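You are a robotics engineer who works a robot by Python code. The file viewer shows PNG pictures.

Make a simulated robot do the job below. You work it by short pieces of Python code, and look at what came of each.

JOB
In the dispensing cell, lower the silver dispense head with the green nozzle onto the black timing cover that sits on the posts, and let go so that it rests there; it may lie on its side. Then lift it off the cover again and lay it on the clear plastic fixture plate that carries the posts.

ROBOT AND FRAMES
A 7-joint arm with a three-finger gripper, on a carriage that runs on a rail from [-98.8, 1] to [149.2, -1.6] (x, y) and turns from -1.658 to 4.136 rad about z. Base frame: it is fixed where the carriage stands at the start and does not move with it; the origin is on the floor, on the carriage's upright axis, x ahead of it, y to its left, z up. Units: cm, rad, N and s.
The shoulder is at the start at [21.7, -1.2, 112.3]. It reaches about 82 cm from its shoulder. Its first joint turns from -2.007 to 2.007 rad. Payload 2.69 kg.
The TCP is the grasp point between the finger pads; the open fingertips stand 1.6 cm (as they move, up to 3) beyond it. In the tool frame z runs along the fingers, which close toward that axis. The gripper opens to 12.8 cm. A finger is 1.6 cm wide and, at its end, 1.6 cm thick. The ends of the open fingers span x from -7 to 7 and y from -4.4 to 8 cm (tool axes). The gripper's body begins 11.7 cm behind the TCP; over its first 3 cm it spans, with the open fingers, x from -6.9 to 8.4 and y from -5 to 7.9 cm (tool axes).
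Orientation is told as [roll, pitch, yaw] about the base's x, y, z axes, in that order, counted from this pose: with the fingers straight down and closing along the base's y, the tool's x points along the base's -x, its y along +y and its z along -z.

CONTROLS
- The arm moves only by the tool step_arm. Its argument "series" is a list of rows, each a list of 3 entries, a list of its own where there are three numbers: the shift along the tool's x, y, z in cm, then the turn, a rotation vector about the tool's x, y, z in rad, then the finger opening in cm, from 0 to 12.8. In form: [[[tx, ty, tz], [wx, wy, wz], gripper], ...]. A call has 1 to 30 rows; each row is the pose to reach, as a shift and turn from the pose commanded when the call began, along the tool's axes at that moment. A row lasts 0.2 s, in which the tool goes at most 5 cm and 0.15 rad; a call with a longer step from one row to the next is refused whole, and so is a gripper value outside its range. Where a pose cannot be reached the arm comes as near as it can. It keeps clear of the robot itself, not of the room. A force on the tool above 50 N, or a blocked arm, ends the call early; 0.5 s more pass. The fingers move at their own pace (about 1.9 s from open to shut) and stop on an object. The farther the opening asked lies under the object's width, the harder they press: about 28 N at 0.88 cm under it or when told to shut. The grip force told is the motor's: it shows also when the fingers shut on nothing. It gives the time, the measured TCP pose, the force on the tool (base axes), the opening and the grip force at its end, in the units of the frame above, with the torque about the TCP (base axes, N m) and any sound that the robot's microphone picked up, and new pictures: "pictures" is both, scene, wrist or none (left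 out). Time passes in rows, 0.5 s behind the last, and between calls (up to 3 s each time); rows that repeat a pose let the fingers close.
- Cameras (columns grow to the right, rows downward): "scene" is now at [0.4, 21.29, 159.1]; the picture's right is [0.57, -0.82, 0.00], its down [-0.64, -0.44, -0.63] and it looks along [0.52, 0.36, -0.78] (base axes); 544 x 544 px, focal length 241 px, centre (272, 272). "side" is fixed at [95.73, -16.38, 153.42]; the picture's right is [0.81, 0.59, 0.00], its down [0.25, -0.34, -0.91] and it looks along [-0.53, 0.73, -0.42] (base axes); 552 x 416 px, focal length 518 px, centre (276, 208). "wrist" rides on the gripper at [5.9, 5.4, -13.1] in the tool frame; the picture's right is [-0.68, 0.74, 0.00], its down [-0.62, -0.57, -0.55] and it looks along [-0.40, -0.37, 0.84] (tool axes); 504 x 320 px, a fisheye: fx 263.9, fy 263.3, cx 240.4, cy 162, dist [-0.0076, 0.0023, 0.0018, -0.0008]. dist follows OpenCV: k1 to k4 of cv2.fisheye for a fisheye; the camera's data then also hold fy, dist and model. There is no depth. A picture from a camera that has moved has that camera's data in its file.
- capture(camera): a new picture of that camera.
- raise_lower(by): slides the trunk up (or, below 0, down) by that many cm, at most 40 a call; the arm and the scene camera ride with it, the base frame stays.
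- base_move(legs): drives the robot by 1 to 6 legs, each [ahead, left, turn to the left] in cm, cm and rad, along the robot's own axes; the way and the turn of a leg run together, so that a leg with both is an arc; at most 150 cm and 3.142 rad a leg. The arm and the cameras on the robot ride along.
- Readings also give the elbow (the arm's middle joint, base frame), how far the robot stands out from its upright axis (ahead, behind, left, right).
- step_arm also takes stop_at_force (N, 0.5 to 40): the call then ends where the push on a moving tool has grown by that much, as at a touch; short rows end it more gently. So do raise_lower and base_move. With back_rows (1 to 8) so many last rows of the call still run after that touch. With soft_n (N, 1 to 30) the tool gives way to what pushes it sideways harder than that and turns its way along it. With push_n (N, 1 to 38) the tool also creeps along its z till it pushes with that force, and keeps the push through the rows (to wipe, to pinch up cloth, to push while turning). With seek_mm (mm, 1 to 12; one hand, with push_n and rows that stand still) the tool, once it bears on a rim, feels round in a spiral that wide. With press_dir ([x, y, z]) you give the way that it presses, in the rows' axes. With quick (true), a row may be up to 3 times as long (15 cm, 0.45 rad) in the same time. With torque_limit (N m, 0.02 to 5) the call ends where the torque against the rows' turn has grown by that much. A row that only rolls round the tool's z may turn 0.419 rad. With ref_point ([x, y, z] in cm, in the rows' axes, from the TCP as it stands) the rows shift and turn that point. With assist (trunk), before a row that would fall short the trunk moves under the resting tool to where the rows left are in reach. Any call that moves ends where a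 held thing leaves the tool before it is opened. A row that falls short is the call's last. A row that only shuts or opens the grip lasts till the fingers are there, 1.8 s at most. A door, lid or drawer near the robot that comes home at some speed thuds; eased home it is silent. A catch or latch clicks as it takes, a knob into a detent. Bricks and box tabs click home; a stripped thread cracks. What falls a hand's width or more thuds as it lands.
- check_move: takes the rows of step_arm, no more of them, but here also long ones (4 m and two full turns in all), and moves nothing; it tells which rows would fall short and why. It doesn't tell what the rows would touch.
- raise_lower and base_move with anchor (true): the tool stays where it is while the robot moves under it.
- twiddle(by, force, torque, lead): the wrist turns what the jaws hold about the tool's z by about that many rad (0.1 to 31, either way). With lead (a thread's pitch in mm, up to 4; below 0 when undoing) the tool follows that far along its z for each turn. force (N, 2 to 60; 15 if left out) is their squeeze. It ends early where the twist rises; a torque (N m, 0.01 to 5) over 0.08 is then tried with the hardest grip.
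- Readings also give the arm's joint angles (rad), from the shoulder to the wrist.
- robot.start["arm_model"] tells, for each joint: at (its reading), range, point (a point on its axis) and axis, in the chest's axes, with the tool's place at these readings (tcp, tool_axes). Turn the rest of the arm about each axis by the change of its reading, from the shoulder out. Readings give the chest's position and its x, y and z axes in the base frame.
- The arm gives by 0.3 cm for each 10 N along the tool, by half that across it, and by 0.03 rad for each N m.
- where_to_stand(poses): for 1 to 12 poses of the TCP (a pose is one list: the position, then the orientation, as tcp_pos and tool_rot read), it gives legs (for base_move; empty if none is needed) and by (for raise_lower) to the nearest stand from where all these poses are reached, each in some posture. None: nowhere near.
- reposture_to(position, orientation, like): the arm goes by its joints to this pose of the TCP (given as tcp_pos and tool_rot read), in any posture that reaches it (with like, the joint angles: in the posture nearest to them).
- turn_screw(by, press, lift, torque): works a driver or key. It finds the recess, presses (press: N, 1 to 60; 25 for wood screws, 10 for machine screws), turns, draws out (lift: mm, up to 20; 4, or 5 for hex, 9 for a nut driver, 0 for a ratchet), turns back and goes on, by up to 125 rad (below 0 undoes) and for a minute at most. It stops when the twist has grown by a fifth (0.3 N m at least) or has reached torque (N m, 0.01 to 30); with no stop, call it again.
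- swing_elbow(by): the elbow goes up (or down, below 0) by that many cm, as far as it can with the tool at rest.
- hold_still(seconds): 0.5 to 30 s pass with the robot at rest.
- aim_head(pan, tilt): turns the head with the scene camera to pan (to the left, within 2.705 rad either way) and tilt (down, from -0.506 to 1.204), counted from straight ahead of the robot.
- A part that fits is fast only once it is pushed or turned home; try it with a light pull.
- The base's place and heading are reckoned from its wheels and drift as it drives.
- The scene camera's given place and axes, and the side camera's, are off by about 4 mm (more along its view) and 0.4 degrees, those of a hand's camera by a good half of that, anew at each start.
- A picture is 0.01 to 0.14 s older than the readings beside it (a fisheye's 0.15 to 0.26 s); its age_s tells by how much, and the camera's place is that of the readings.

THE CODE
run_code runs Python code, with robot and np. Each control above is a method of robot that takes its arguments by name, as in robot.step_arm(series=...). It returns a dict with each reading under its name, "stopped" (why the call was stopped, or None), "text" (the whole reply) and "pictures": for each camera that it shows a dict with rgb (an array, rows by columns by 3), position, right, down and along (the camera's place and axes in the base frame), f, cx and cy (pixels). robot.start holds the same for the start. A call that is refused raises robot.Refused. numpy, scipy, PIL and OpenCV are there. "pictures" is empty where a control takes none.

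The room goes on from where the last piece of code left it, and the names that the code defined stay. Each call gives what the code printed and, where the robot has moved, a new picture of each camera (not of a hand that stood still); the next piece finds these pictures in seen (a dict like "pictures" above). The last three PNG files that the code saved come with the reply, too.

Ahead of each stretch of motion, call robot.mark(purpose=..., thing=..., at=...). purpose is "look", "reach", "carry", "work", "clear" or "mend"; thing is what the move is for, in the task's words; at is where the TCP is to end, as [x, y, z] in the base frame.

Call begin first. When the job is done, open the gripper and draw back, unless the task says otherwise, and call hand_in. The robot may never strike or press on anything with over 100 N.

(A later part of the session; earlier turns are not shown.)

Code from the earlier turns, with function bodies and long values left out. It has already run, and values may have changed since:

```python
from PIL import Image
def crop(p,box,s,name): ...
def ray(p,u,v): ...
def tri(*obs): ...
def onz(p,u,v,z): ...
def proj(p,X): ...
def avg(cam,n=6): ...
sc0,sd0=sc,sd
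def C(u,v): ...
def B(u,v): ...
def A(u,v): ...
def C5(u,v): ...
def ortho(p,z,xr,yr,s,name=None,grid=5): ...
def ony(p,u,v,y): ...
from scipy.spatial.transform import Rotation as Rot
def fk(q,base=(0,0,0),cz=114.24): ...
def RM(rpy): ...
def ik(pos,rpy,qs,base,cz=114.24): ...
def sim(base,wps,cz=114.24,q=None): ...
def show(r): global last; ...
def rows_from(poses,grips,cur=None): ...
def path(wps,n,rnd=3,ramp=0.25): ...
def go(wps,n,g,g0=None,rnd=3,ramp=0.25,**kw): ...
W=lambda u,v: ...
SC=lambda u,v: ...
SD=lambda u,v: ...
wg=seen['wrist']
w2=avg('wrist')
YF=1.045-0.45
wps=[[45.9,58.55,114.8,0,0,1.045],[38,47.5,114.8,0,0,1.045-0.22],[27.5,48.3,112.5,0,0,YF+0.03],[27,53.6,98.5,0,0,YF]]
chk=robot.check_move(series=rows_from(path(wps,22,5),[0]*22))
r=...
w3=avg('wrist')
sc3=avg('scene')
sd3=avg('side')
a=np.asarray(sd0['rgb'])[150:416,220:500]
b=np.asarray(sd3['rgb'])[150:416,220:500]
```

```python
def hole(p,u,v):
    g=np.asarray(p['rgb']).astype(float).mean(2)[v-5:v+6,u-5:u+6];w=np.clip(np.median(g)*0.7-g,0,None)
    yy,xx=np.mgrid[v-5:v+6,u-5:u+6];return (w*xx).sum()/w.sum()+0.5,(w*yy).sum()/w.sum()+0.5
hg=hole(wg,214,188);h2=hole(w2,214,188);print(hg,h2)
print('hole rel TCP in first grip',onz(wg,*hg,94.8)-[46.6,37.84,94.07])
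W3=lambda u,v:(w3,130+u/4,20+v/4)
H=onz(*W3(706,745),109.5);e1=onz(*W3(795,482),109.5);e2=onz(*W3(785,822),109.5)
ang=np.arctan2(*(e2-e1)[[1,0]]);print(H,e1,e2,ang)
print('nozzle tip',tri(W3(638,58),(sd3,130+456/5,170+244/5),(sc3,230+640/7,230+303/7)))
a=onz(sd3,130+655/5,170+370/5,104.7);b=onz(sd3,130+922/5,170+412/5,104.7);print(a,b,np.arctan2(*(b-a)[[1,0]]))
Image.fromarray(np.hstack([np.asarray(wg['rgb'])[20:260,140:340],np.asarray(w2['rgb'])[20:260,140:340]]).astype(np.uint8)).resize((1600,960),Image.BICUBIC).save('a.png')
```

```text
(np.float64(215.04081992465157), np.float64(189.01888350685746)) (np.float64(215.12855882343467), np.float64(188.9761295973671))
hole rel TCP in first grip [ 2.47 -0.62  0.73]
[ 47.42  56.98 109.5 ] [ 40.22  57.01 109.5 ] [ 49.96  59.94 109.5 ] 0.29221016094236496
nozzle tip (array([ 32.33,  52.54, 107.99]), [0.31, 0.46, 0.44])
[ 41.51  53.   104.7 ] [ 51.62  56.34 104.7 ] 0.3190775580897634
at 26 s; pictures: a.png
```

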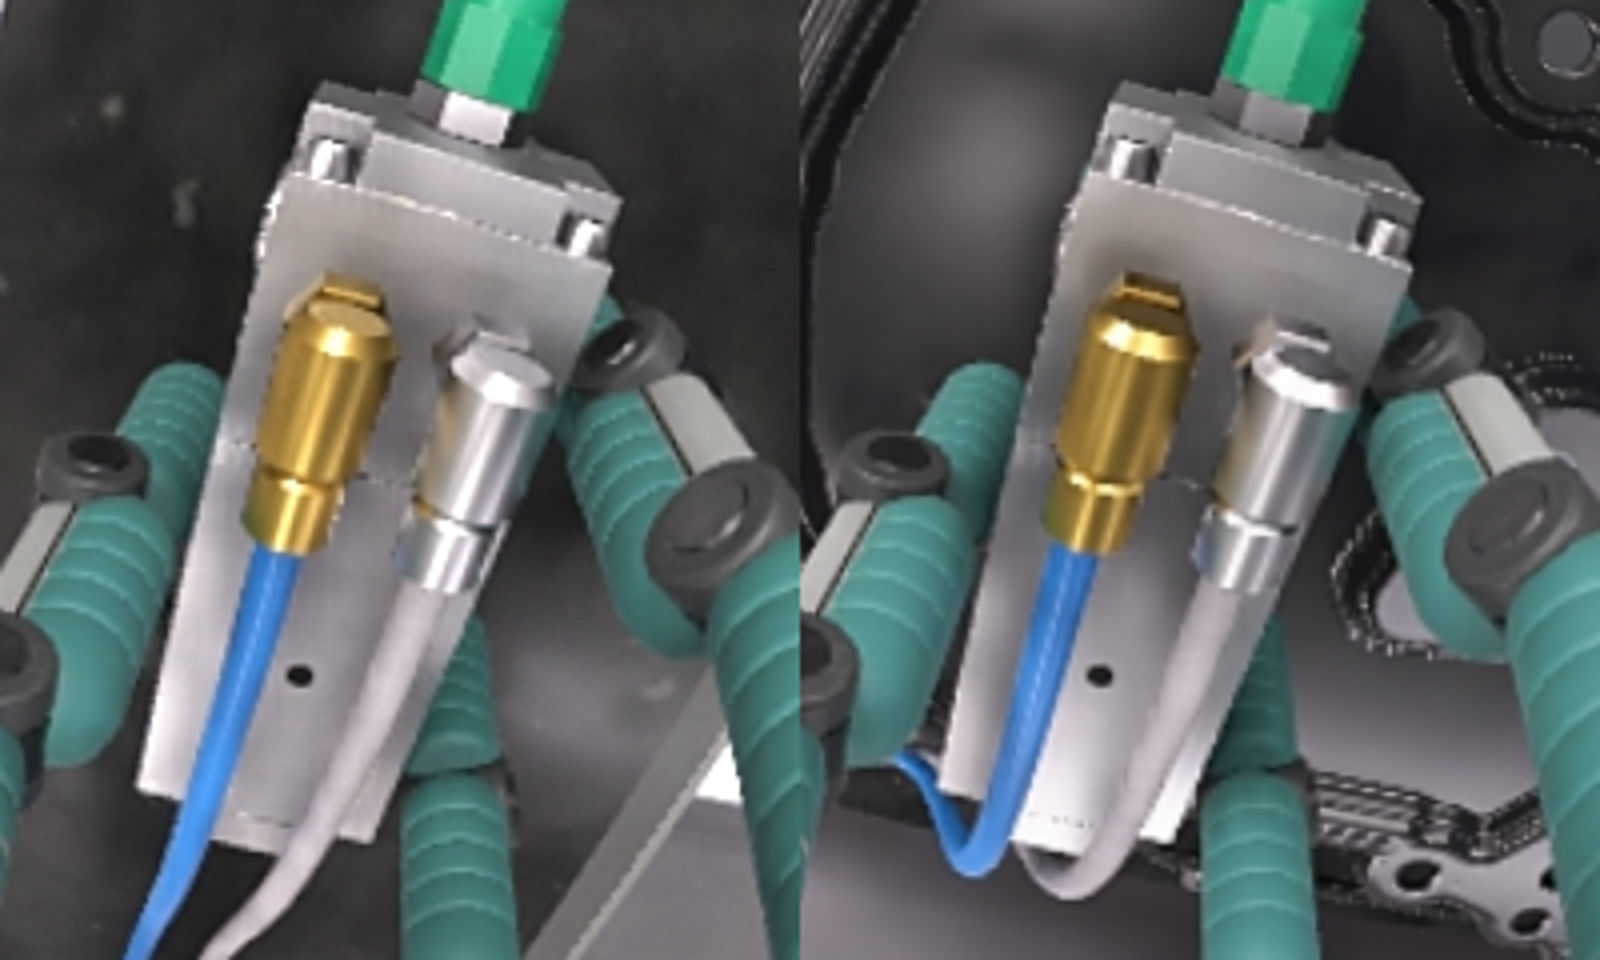

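```python
WG=lambda u,v:(wg,140+u/4,20+v/4)
fe={'hole':(W(492,727),WG(300,676)),'corner back':(W(782,312),WG(612,265)),'seam front':(W(428,465),WG(220,447)),'rear front':(W(308,888),WG(136,785))}
for k,v in fe.items(): print(k,tri(*v))
for z in (94.8,95.2,95.6,96):
    d=[np.linalg.norm(onz(*fe['corner back'][i],z)-onz(*fe['rear front'][i],z)) for i in (0,1)]
    hr=onz(*WG(300,676),z)-[46.6,37.84,0];cr=onz(*WG(612,265),z)-[46.6,37.84,0]
    a0=onz(*WG(612,265),z);a1=onz(*WG(455,625),z);ag=np.arctan2(*(a1-a0)[[1,0]])
    zz=z+14.73;H=onz(*W3(706,745),zz);e1=onz(*W3(795,482),zz);e2=onz(*W3(785,822),zz);an=np.arctan2(*(e2-e1)[[1,0]])-ag
    R2=Rot.from_euler('z',an).as_matrix()
    print(z,np.round(d,2),round(an,3),(H-R2@hr)[:2].round(2),(e1-R2@cr)[:2].round(2))
```

```text
hole (array([48.1 , 37.1 , 95.98]), [0.02, 0.02])
corner back (array([41.48, 38.95, 96.09]), [0.12, 0.12])
seam front (array([44.62, 35.31, 96.74]), [0.04, 0.04])
rear front (array([51.31, 35.23, 95.65]), [0.04, 0.04])
94.8 [10.93 11.15] 0.313 [44.85 56.8 ] [45.15 57.13]
95.2 [10.78 10.78] 0.312 [44.8  56.77] [45.01 57.09]
95.6 [10.61 10.42] 0.313 [44.74 56.74] [44.87 57.04]
96 [10.47 10.04] 0.311 [44.68 56.71] [44.71 57.  ]
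at 26 s; pictures: none, as the robot has not moved
```

```python
G2=[44.85,56.9,108.65,0,0,1.355]
robot.mark(purpose='mend',thing='silver dispense head',at=G2[:3])
r=go([[40.8,51.8,117,0,0,1.0],[44.85,56.9,116,0,0,1.355]],9,10.2,ramp=0.4)
w4=avg('wrist');crop(w4,(150,0,330,200),6,'a.png')
ortho(w4,110,(30,60),(48,66),40,'b.png',grid=2)
```

```text
{'stopped': None, 't': 28.4, 'tcp_pos': [44.89, 56.74, 115.93], 'tool_rot': [0.004, -0.004, 1.359], 'force': [-0.1, 0.4, -0.2], 'torque': [0.0, -0.01, 0.0], 'opening': 10.16, 'finger_force': 0.1, 'joint angles': [-0.164, -0.489, 0.499, 0.956, -0.7, 2.077, -0.579], 'elbow': [42.88, 34.11, 137.8], 'robot x, y, heading': [28.75, -0.43, 0.83], 'chest position': [28.79, -0.34, 114.37]}
["joints allow a turn about the tool's z of: [3.665, -2.443]"]
at 28 s; pictures: scene, wrist, side, a.png, b.png
```

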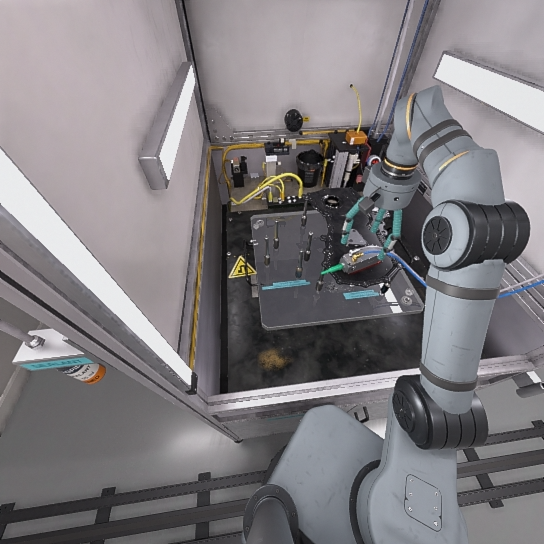

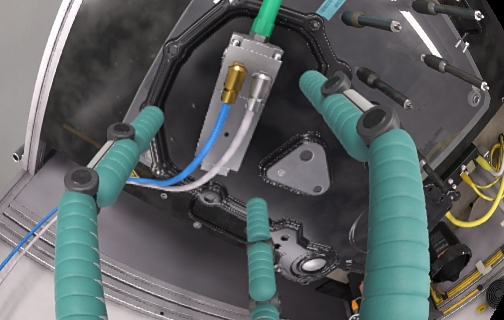

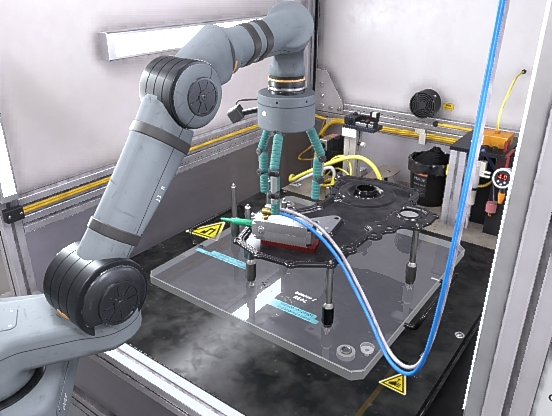

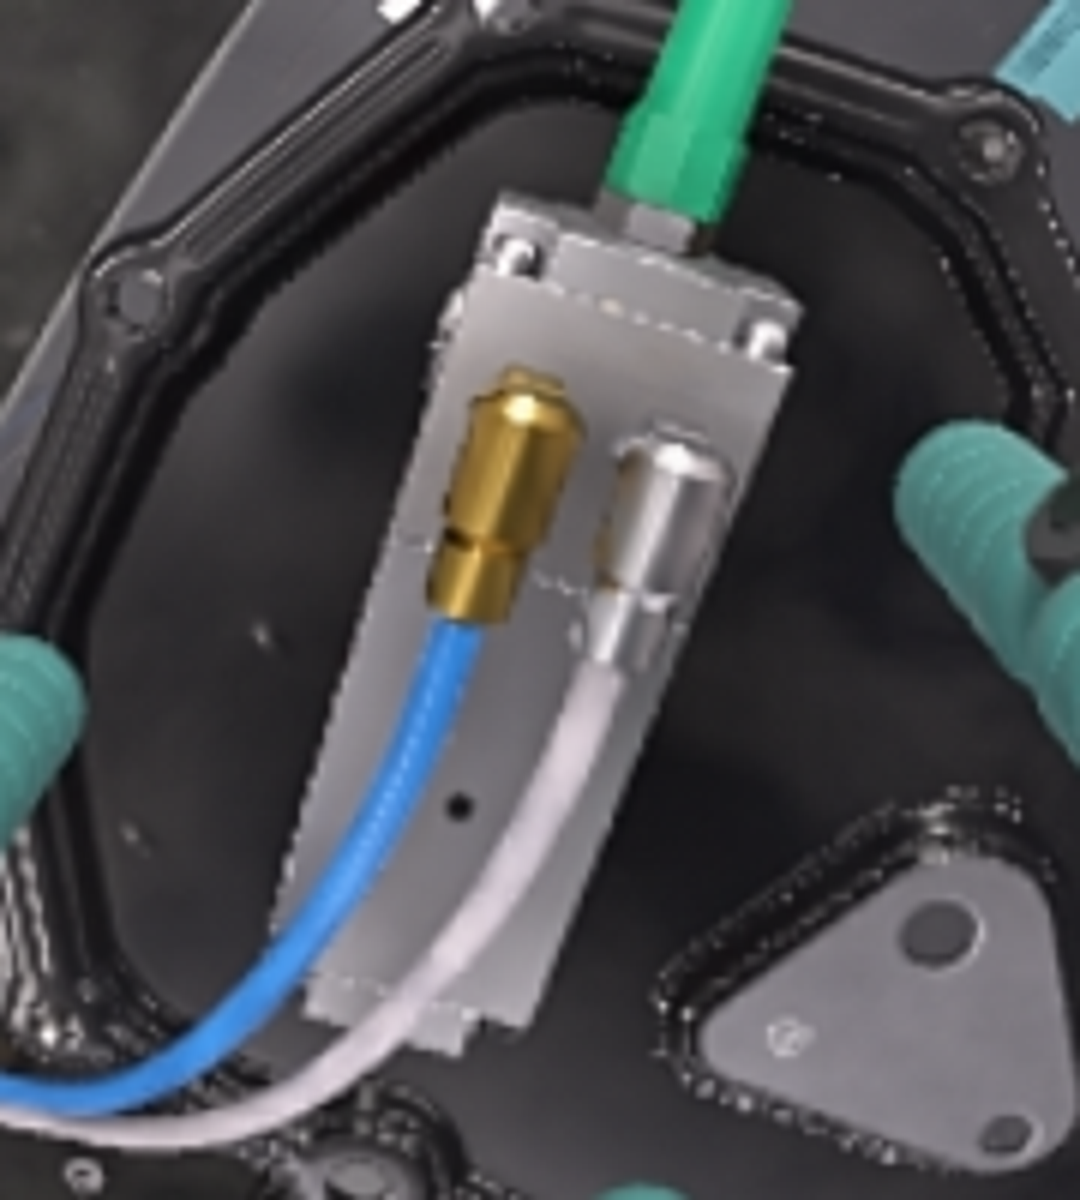

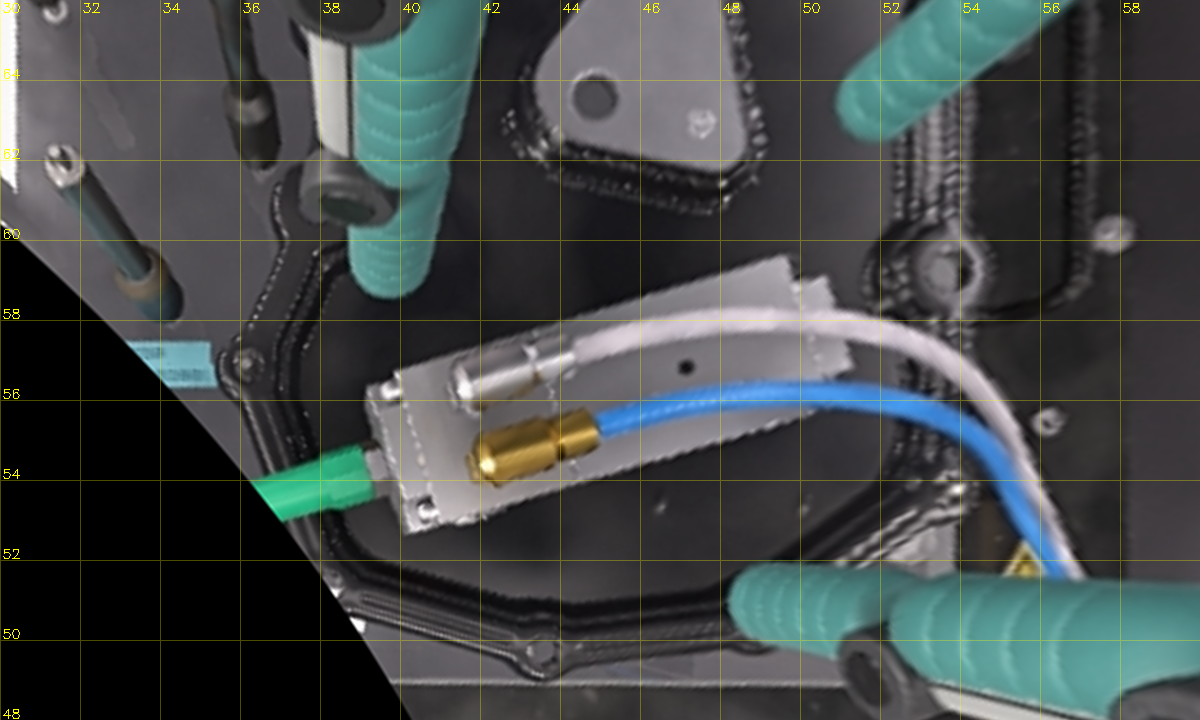

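```python
G2=[44.95,56.88,108.6,0,0,1.338]
robot.mark(purpose='mend',thing='silver dispense head',at=G2[:3])
r=go([G2],6,10.2,ramp=0.4)
Z=[[0,0,0],[0,0,0],0]
if not r['stopped'] and np.linalg.norm(r['force'])<3:
    r=robot.step_arm(series=[Z]*4,pictures='wrist');show(r);wa=r['pictures']['wrist']
    if abs(r['opening']-5.72)<0.25 and r['finger_force']>20:
        robot.mark(purpose='carry',thing='silver dispense head off the black timing cover',at=[44.95,56.88,110.2])
        r=robot.step_arm(series=[[[0,0,-d],[0,0,0],0] for d in (0.15,0.35,0.6,0.95,1.35,1.7)],pictures='wrist');show(r);wb=r['pictures']['wrist']
        Image.fromarray(np.hstack([np.asarray(p['rgb'])[20:260,140:340] for p in (wa,wb)]).astype(np.uint8)).resize((1600,960),Image.BICUBIC).save('a.png')
```

```text
{'stopped': None, 't': 30.0, 'tcp_pos': [44.93, 57.03, 108.68], 'tool_rot': [-0.003, 0.007, 1.333], 'force': [0.5, 1.4, 0.9], 'torque': [-0.02, -0.01, 0.0], 'opening': 10.16, 'finger_force': 0.1, 'joint angles': [-0.049, -0.641, 0.525, 1.225, -0.506, 1.674, -0.321], 'elbow': [43.87, 33.62, 137.29], 'robot x, y, heading': [28.75, -0.43, 0.83], 'chest position': [28.78, -0.3, 114.37]}
["joints allow a turn about the tool's z of: [3.316, -2.618]"]
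{'stopped': None, 't': 31.8, 'tcp_pos': [45.04, 56.93, 108.69], 'tool_rot': [-0.002, 0.004, 1.335], 'force': [1.3, 0.8, 0.0], 'torque': [-0.04, 0.1, 0.0], 'opening': 5.79, 'finger_force': 27.4, 'joint angles': [-0.047, -0.644, 0.522, 1.23, -0.504, 1.669, -0.318], 'elbow': [43.82, 33.46, 137.39], 'robot x, y, heading': [28.75, -0.43, 0.83], 'chest position': [28.79, -0.31, 114.37]}
['mean force: [0.13, 1.15, 0.23]', "joints allow a turn about the tool's z of: [3.316, -2.618]"]
{'stopped': None, 't': 34.1, 'tcp_pos': [45.05, 56.87, 110.37], 'tool_rot': [0.0, 0.002, 1.335], 'force': [-0.2, 0.0, -6.5], 'torque': [0.08, 0.0, 0.0], 'opening': 5.79, 'finger_force': 27.3, 'joint angles': [-0.07, -0.614, 0.506, 1.185, -0.539, 1.749, -0.361], 'elbow': [43.77, 33.47, 137.71], 'robot x, y, heading': [28.75, -0.43, 0.83], 'chest position': [28.81, -0.28, 114.37]}
["joints allow a turn about the tool's z of: [3.491, -2.618]"]
at 34 s; pictures: scene, wrist, side, a.png
```

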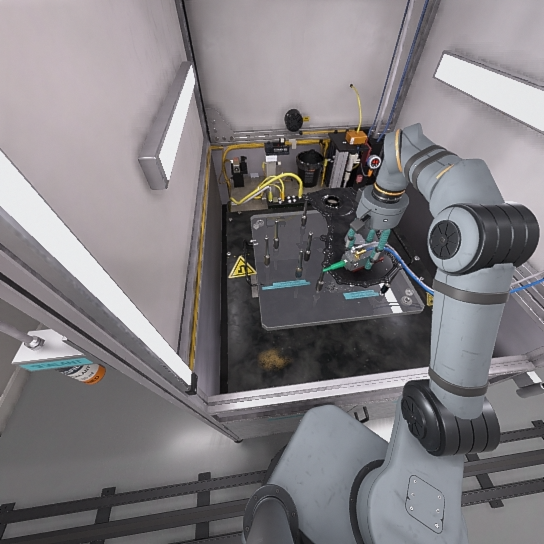

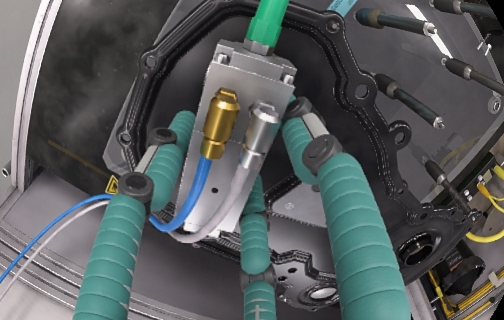

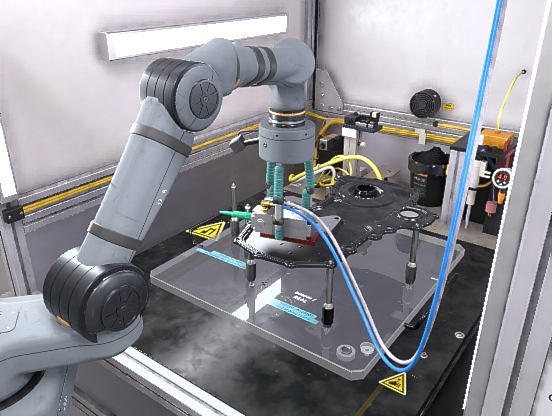

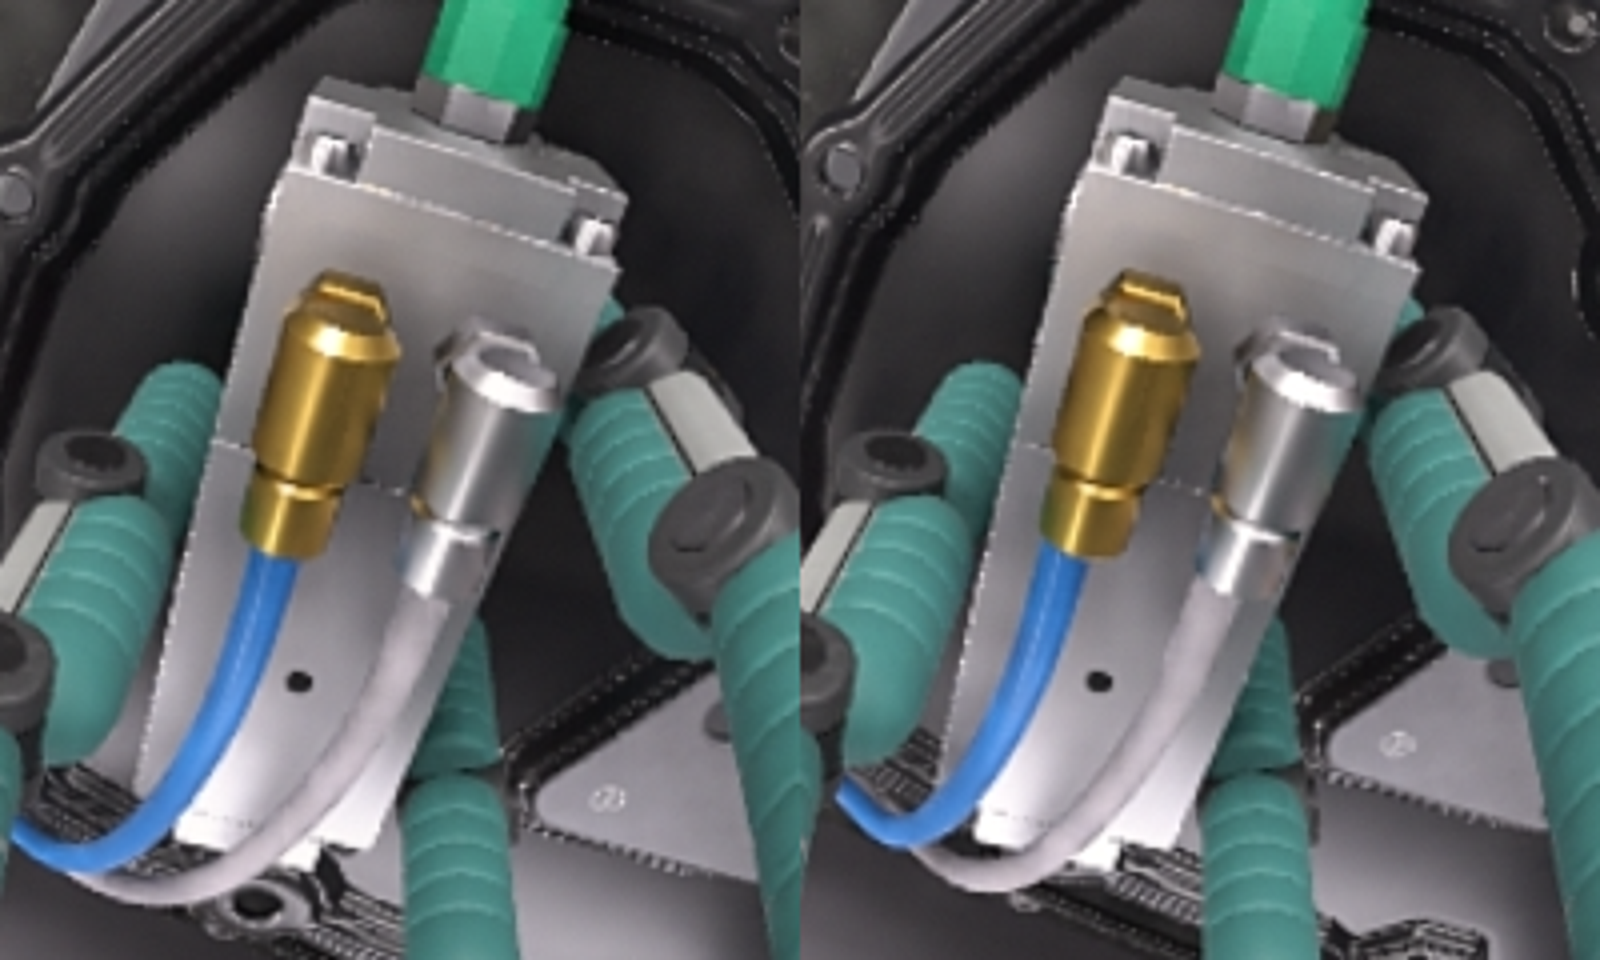

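```python
wps=[[45,56.8,114.6,0,0,1.30],[38,47.5,114.6,0,0,0.90],[27.5,48.3,112.5,0,0,YF+0.03],[27,53.6,98.5,0,0,YF]]
chk=robot.check_move(series=rows_from(path(wps,30,5,0.18),[0]*30));print(chk['text'])
if 'every row is in reach' in chk['text']:
    robot.mark(purpose='carry',thing='silver dispense head onto the clear plastic fixture plate',at=[27,53.6,95.8])
    r=go(wps,30,0,rnd=5,ramp=0.18)
sd5=avg('side',3);sc5=avg('scene',3);w5=avg('wrist',3)
crop(sd5,(130,170,370,370),5,'a.png')
crop(sc5,(230,230,400,350),7,'b.png')
ortho(w5,91.8,(10,50),(38,68),28,'c.png')
```

```text
every row is in reach
{'stopped': None, 't': 40.5, 'tcp_pos': [26.92, 53.71, 98.43], 'tool_rot': [-0.007, -0.001, 0.59], 'force': [0.2, -0.4, -7.7], 'torque': [0.05, -0.01, 0.04], 'opening': 5.79, 'finger_force': 27.3, 'joint angles': [-0.223, -0.887, 0.536, 1.662, -0.304, 1.115, 1.047], 'elbow': [34.16, 34.1, 137.15], 'robot x, y, heading': [28.75, -0.43, 0.83], 'chest position': [28.79, -0.27, 114.4]}
["joints allow a turn about the tool's z of: [1.92, -4.014]"]
at 40 s; pictures: scene, wrist, side, a.png, b.png, c.png
```

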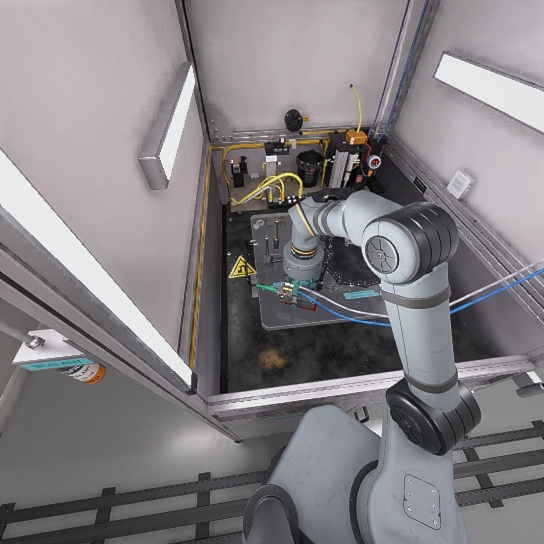

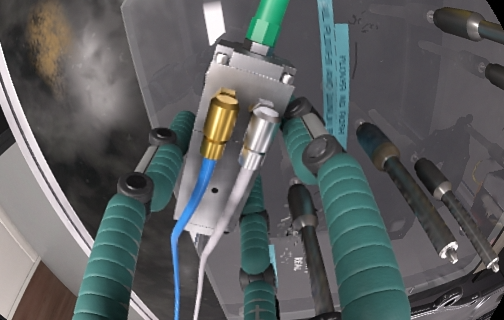

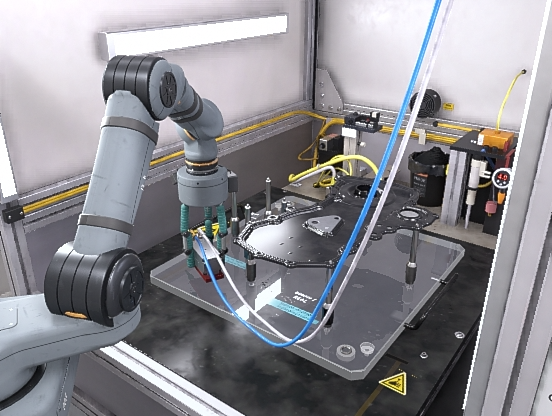

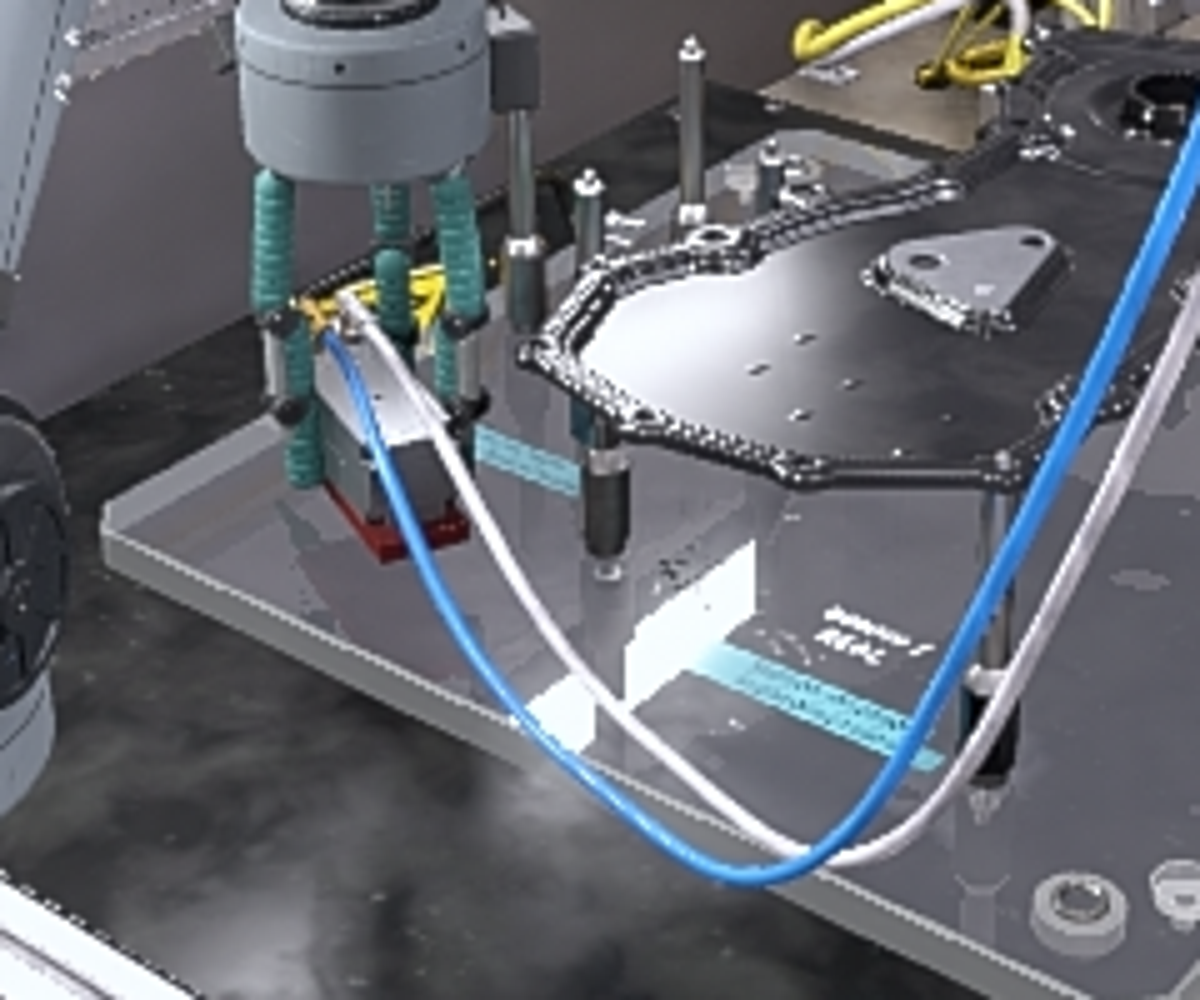

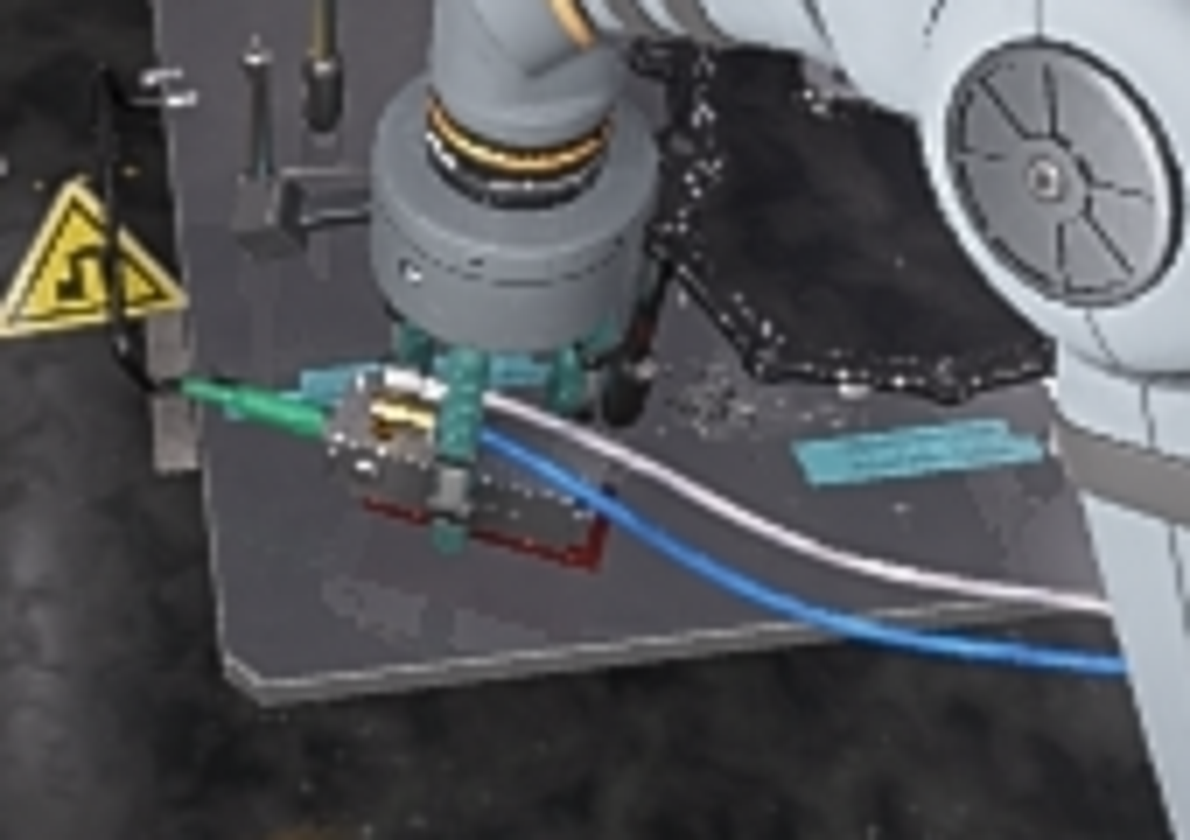

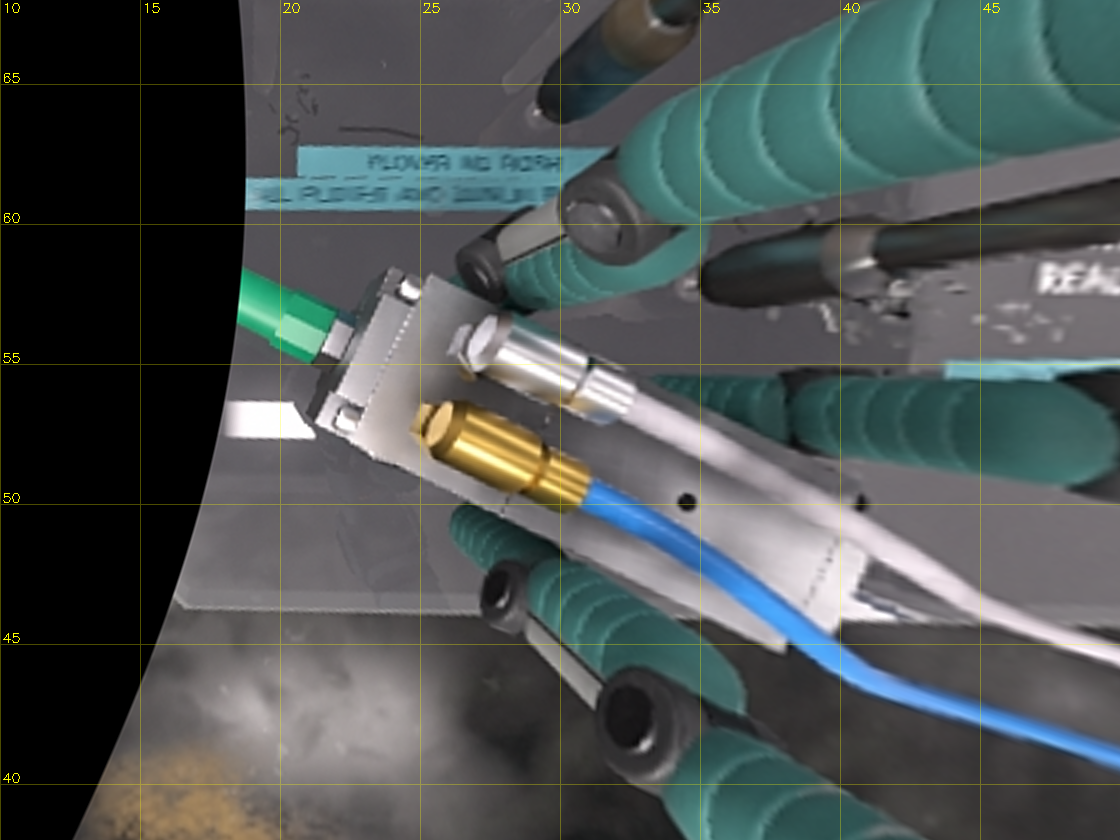

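```python
zs=[97.95,97.45,97.0,96.65,96.35,96.1,95.9,95.7,95.5,95.3,95.1,94.9,94.7,94.5]
ps=[[26.95,53.7,z,0,0,0.592] for z in zs]
r=robot.step_arm(series=rows_from(ps,[0]*len(ps)),stop_at_force=4.5);show(r)
crop(avg('side',3),(140,190,300,330),7,'a.png')
```

```text
{'stopped': "stopped in row 11: the force on the tool changed by as much as was asked; the commanded pose now lies on the row's line, as far along as the tool got", 't': 43.1, 'tcp_pos': [26.91, 53.61, 95.66], 'tool_rot': [-0.001, 0.004, 0.591], 'force': [-0.5, 0.0, -4.4], 'torque': [0.02, -0.06, 0.01], 'opening': 5.79, 'finger_force': 27.5, 'joint angles': [-0.201, -0.909, 0.581, 1.703, -0.262, 0.998, 1.079], 'elbow': [34.05, 34.98, 136.64], 'robot x, y, heading': [28.75, -0.43, 0.83], 'chest position': [28.79, -0.29, 114.39]}
["joints allow a turn about the tool's z of: [1.92, -4.014]", "stopped in row 11: the force on the tool changed by as much as was asked; the commanded pose now lies on the row's line, as far along as the tool got"]
at 43 s; pictures: scene, wrist, side, a.png
```

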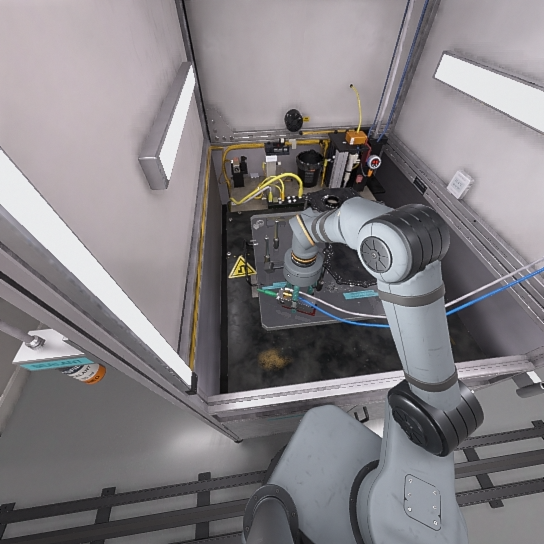

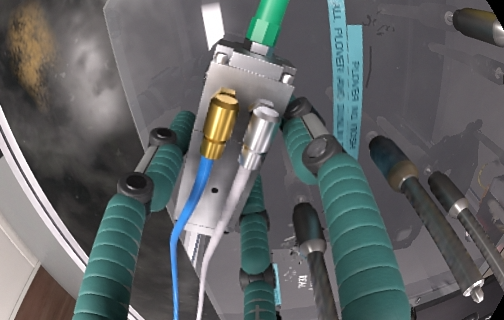

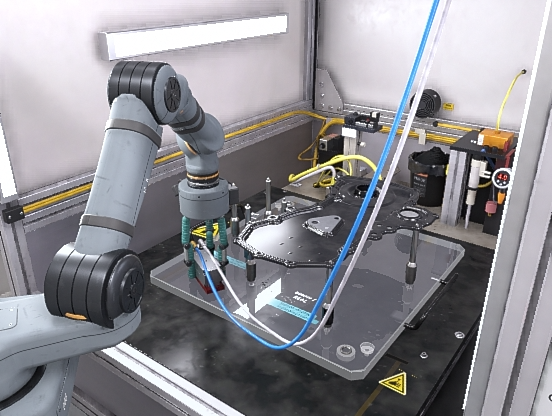

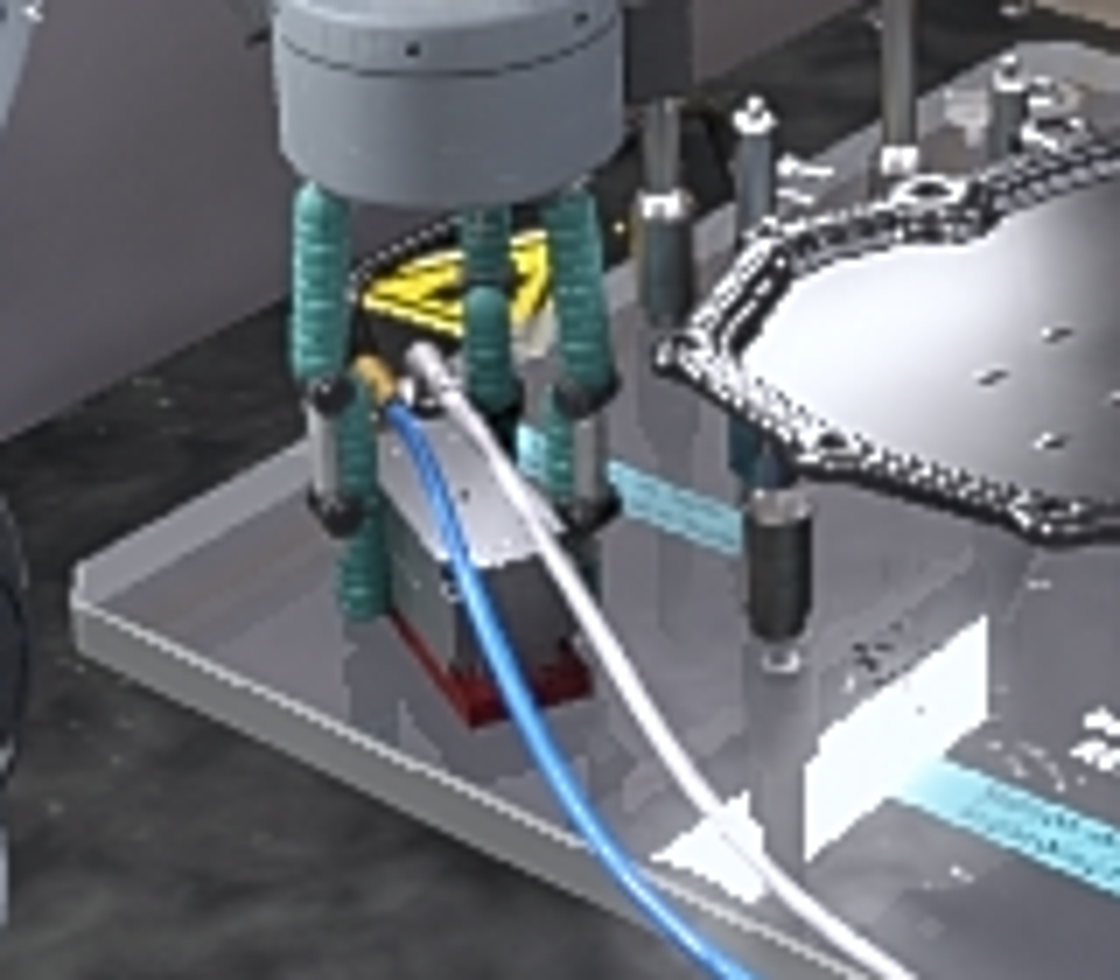

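```python
robot.mark(purpose='clear',thing='silver dispense head on the clear plastic fixture plate',at=[28,43,118])
r=robot.step_arm(series=[[[0,0,0.12],[0,0,0],0],[[0,0,0.12],[0,0,0],8.8]]);show(r)
if r['opening']>8.4:
    p=r['tcp_pos']
    wps=[[p[0],p[1],111,0,0,0.592],[28,43,118,0,0,0.592]]
    chk=robot.check_move(series=rows_from(path(wps,13,5),[8.8]*13));print(chk['text'])
    if 'every row is in reach' in chk['text']: r=go(wps,13,8.8,rnd=5)
sd6=avg('side');sc6=avg('scene');w6=avg('wrist')
crop(sd6,(130,160,470,400),4,'a.png')
crop(sc6,(230,230,400,350),7,'b.png')
a=np.asarray(sd0['rgb'])[100:416,130:520];b=np.asarray(sd6['rgb'])[100:416,130:520]
Image.fromarray(np.clip(np.abs(a-b)*3,0,255).astype(np.uint8)).resize((1170,948),Image.BICUBIC).save('c.png')
```

```text
{'stopped': None, 't': 44.5, 'tcp_pos': [26.93, 53.73, 95.54], 'tool_rot': [-0.001, 0.006, 0.591], 'force': [-0.2, -0.6, 1.0], 'torque': [0.01, 0.01, 0.0], 'opening': 8.79, 'finger_force': 0.1, 'joint angles': [-0.202, -0.908, 0.586, 1.702, -0.26, 0.997, 1.079], 'elbow': [34.39, 35.0, 136.11], 'robot x, y, heading': [28.75, -0.43, 0.83], 'chest position': [28.79, -0.32, 114.4]}
["joints allow a turn about the tool's z of: [1.92, -4.014]"]
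every row is in reach
{'stopped': None, 't': 47.6, 'tcp_pos': [28.08, 42.81, 118.05], 'tool_rot': [0.006, -0.003, 0.594], 'force': [-0.2, 1.2, 0.6], 'torque': [0.0, 0.06, -0.03], 'opening': 8.79, 'finger_force': 0.2, 'joint angles': [-0.311, -0.869, -0.003, 1.597, -0.597, 1.871, 0.819], 'elbow': [38.04, 21.87, 142.76], 'robot x, y, heading': [28.75, -0.43, 0.83], 'chest position': [28.78, -0.32, 114.4]}
["joints allow a turn about the tool's z of: [2.443, -3.84]"]
at 48 s; pictures: scene, wrist, side, a.png, b.png, c.png
```

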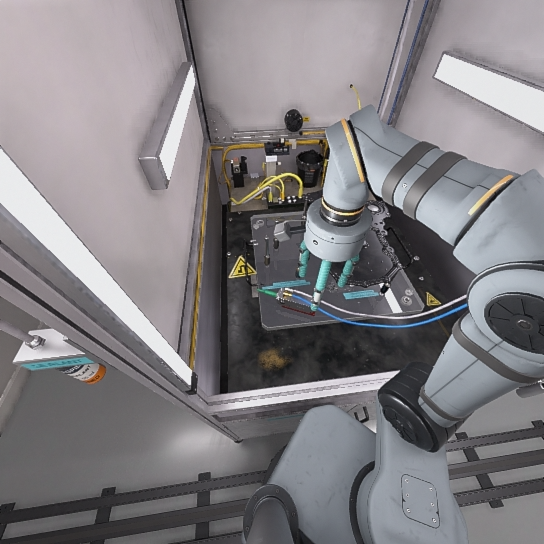

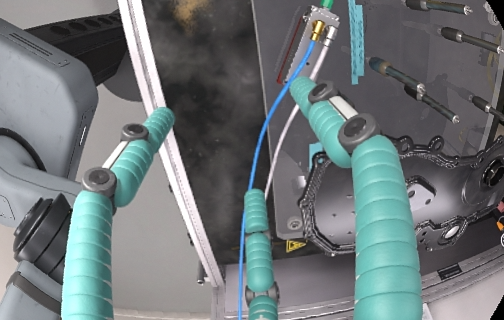

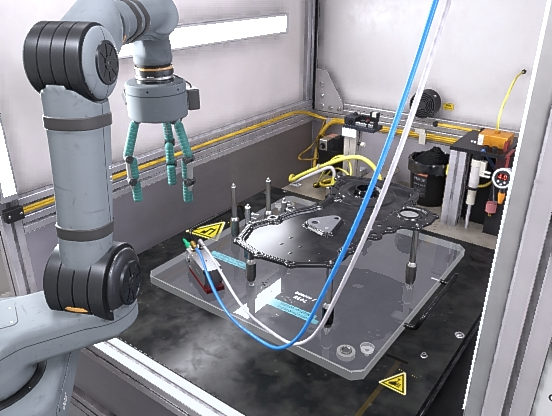

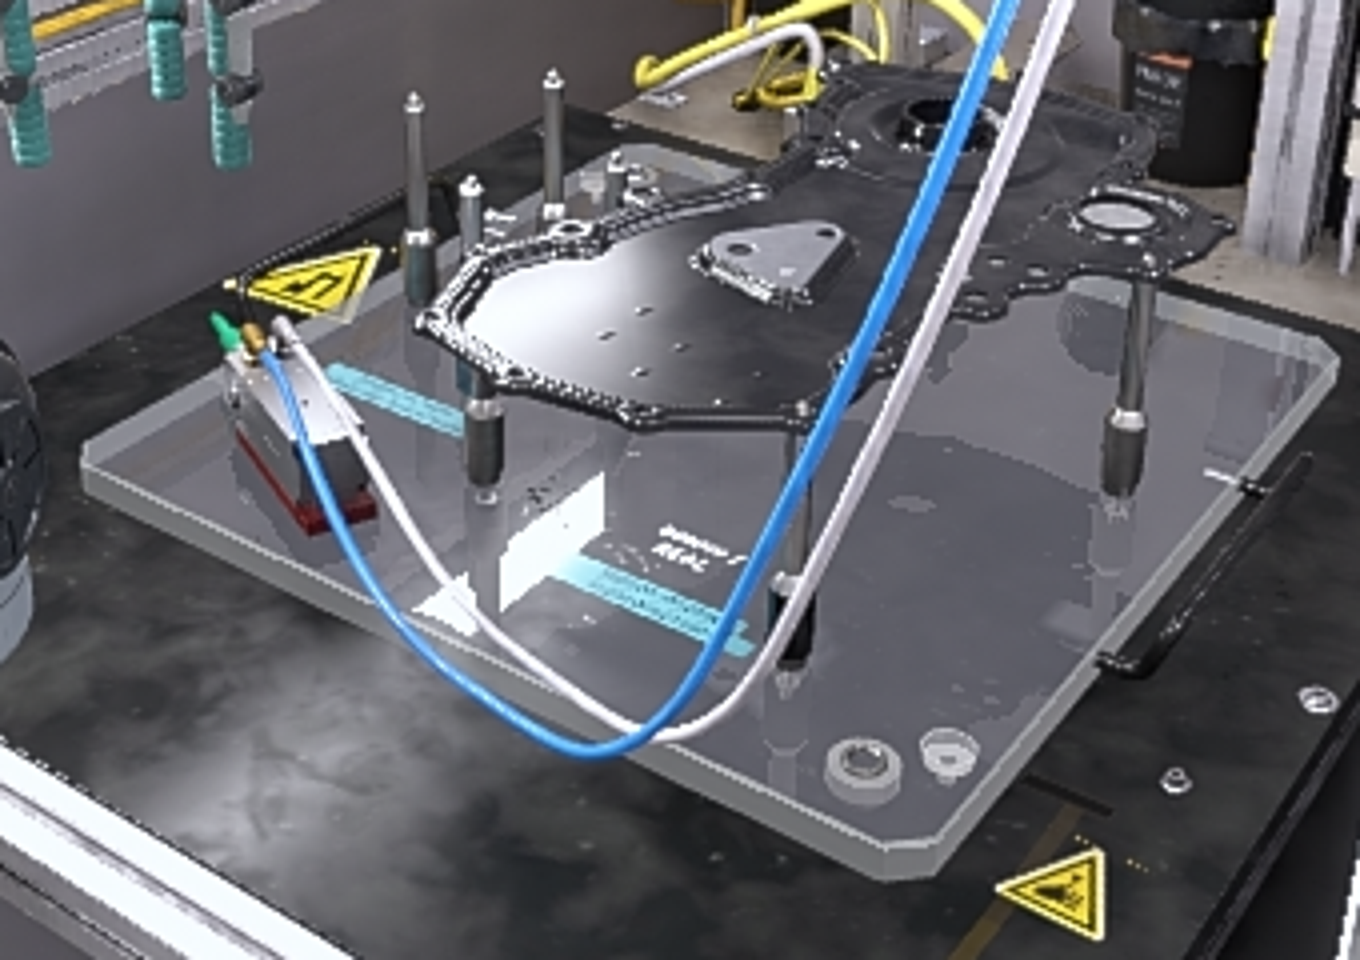

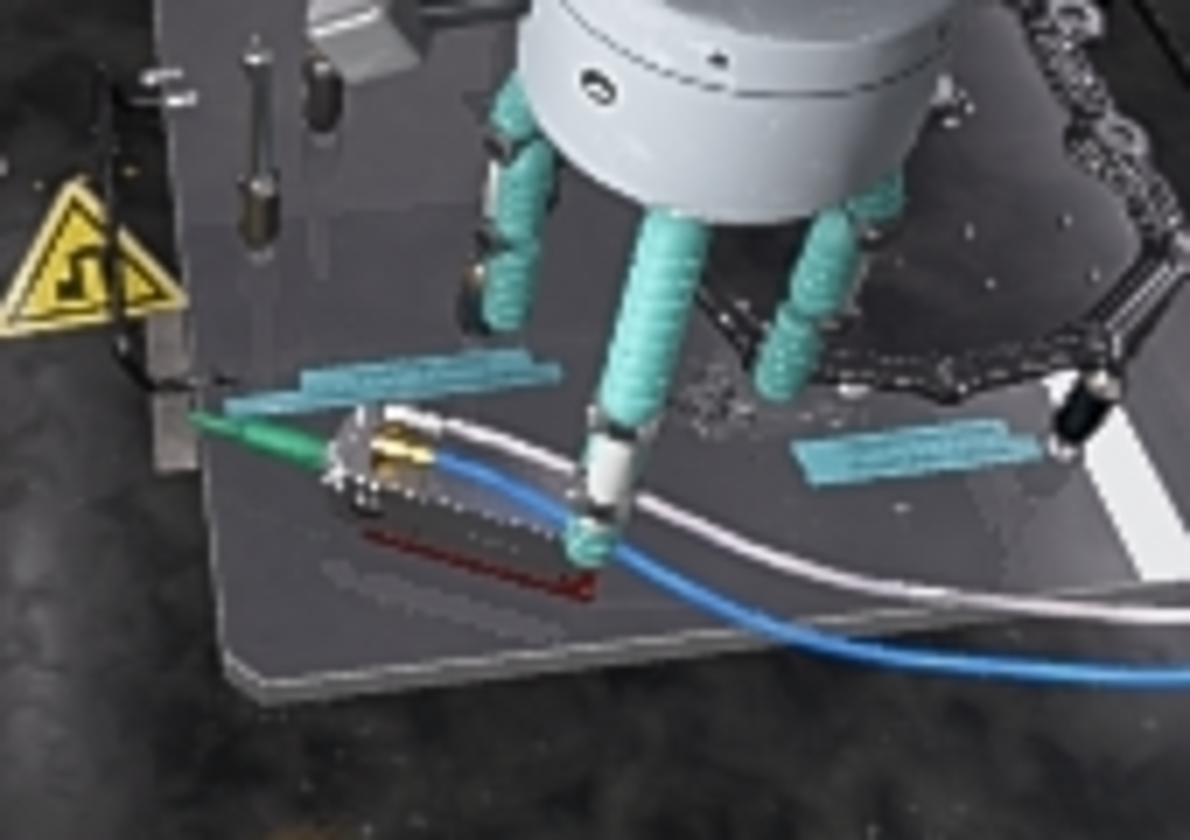

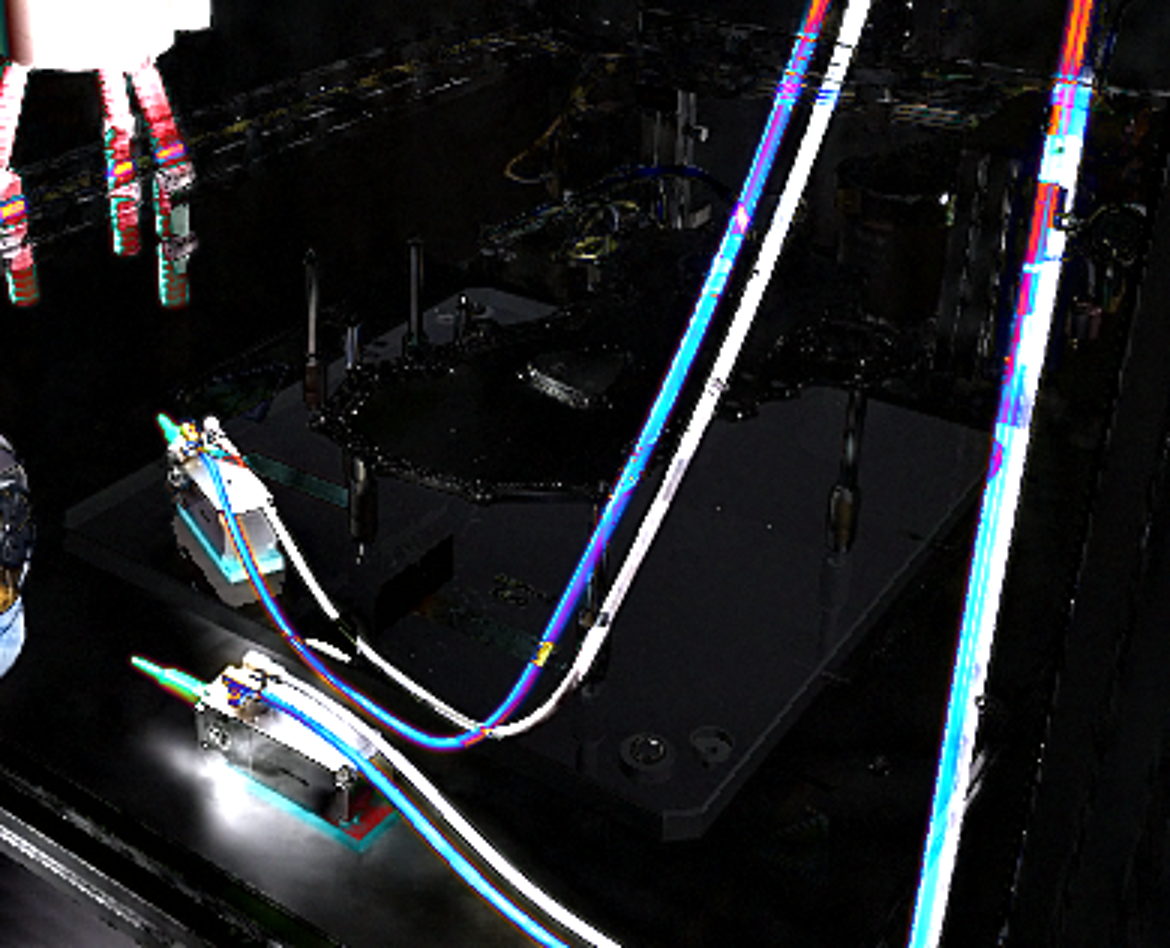

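Request:
hand_in()

```text
Handed in.
```

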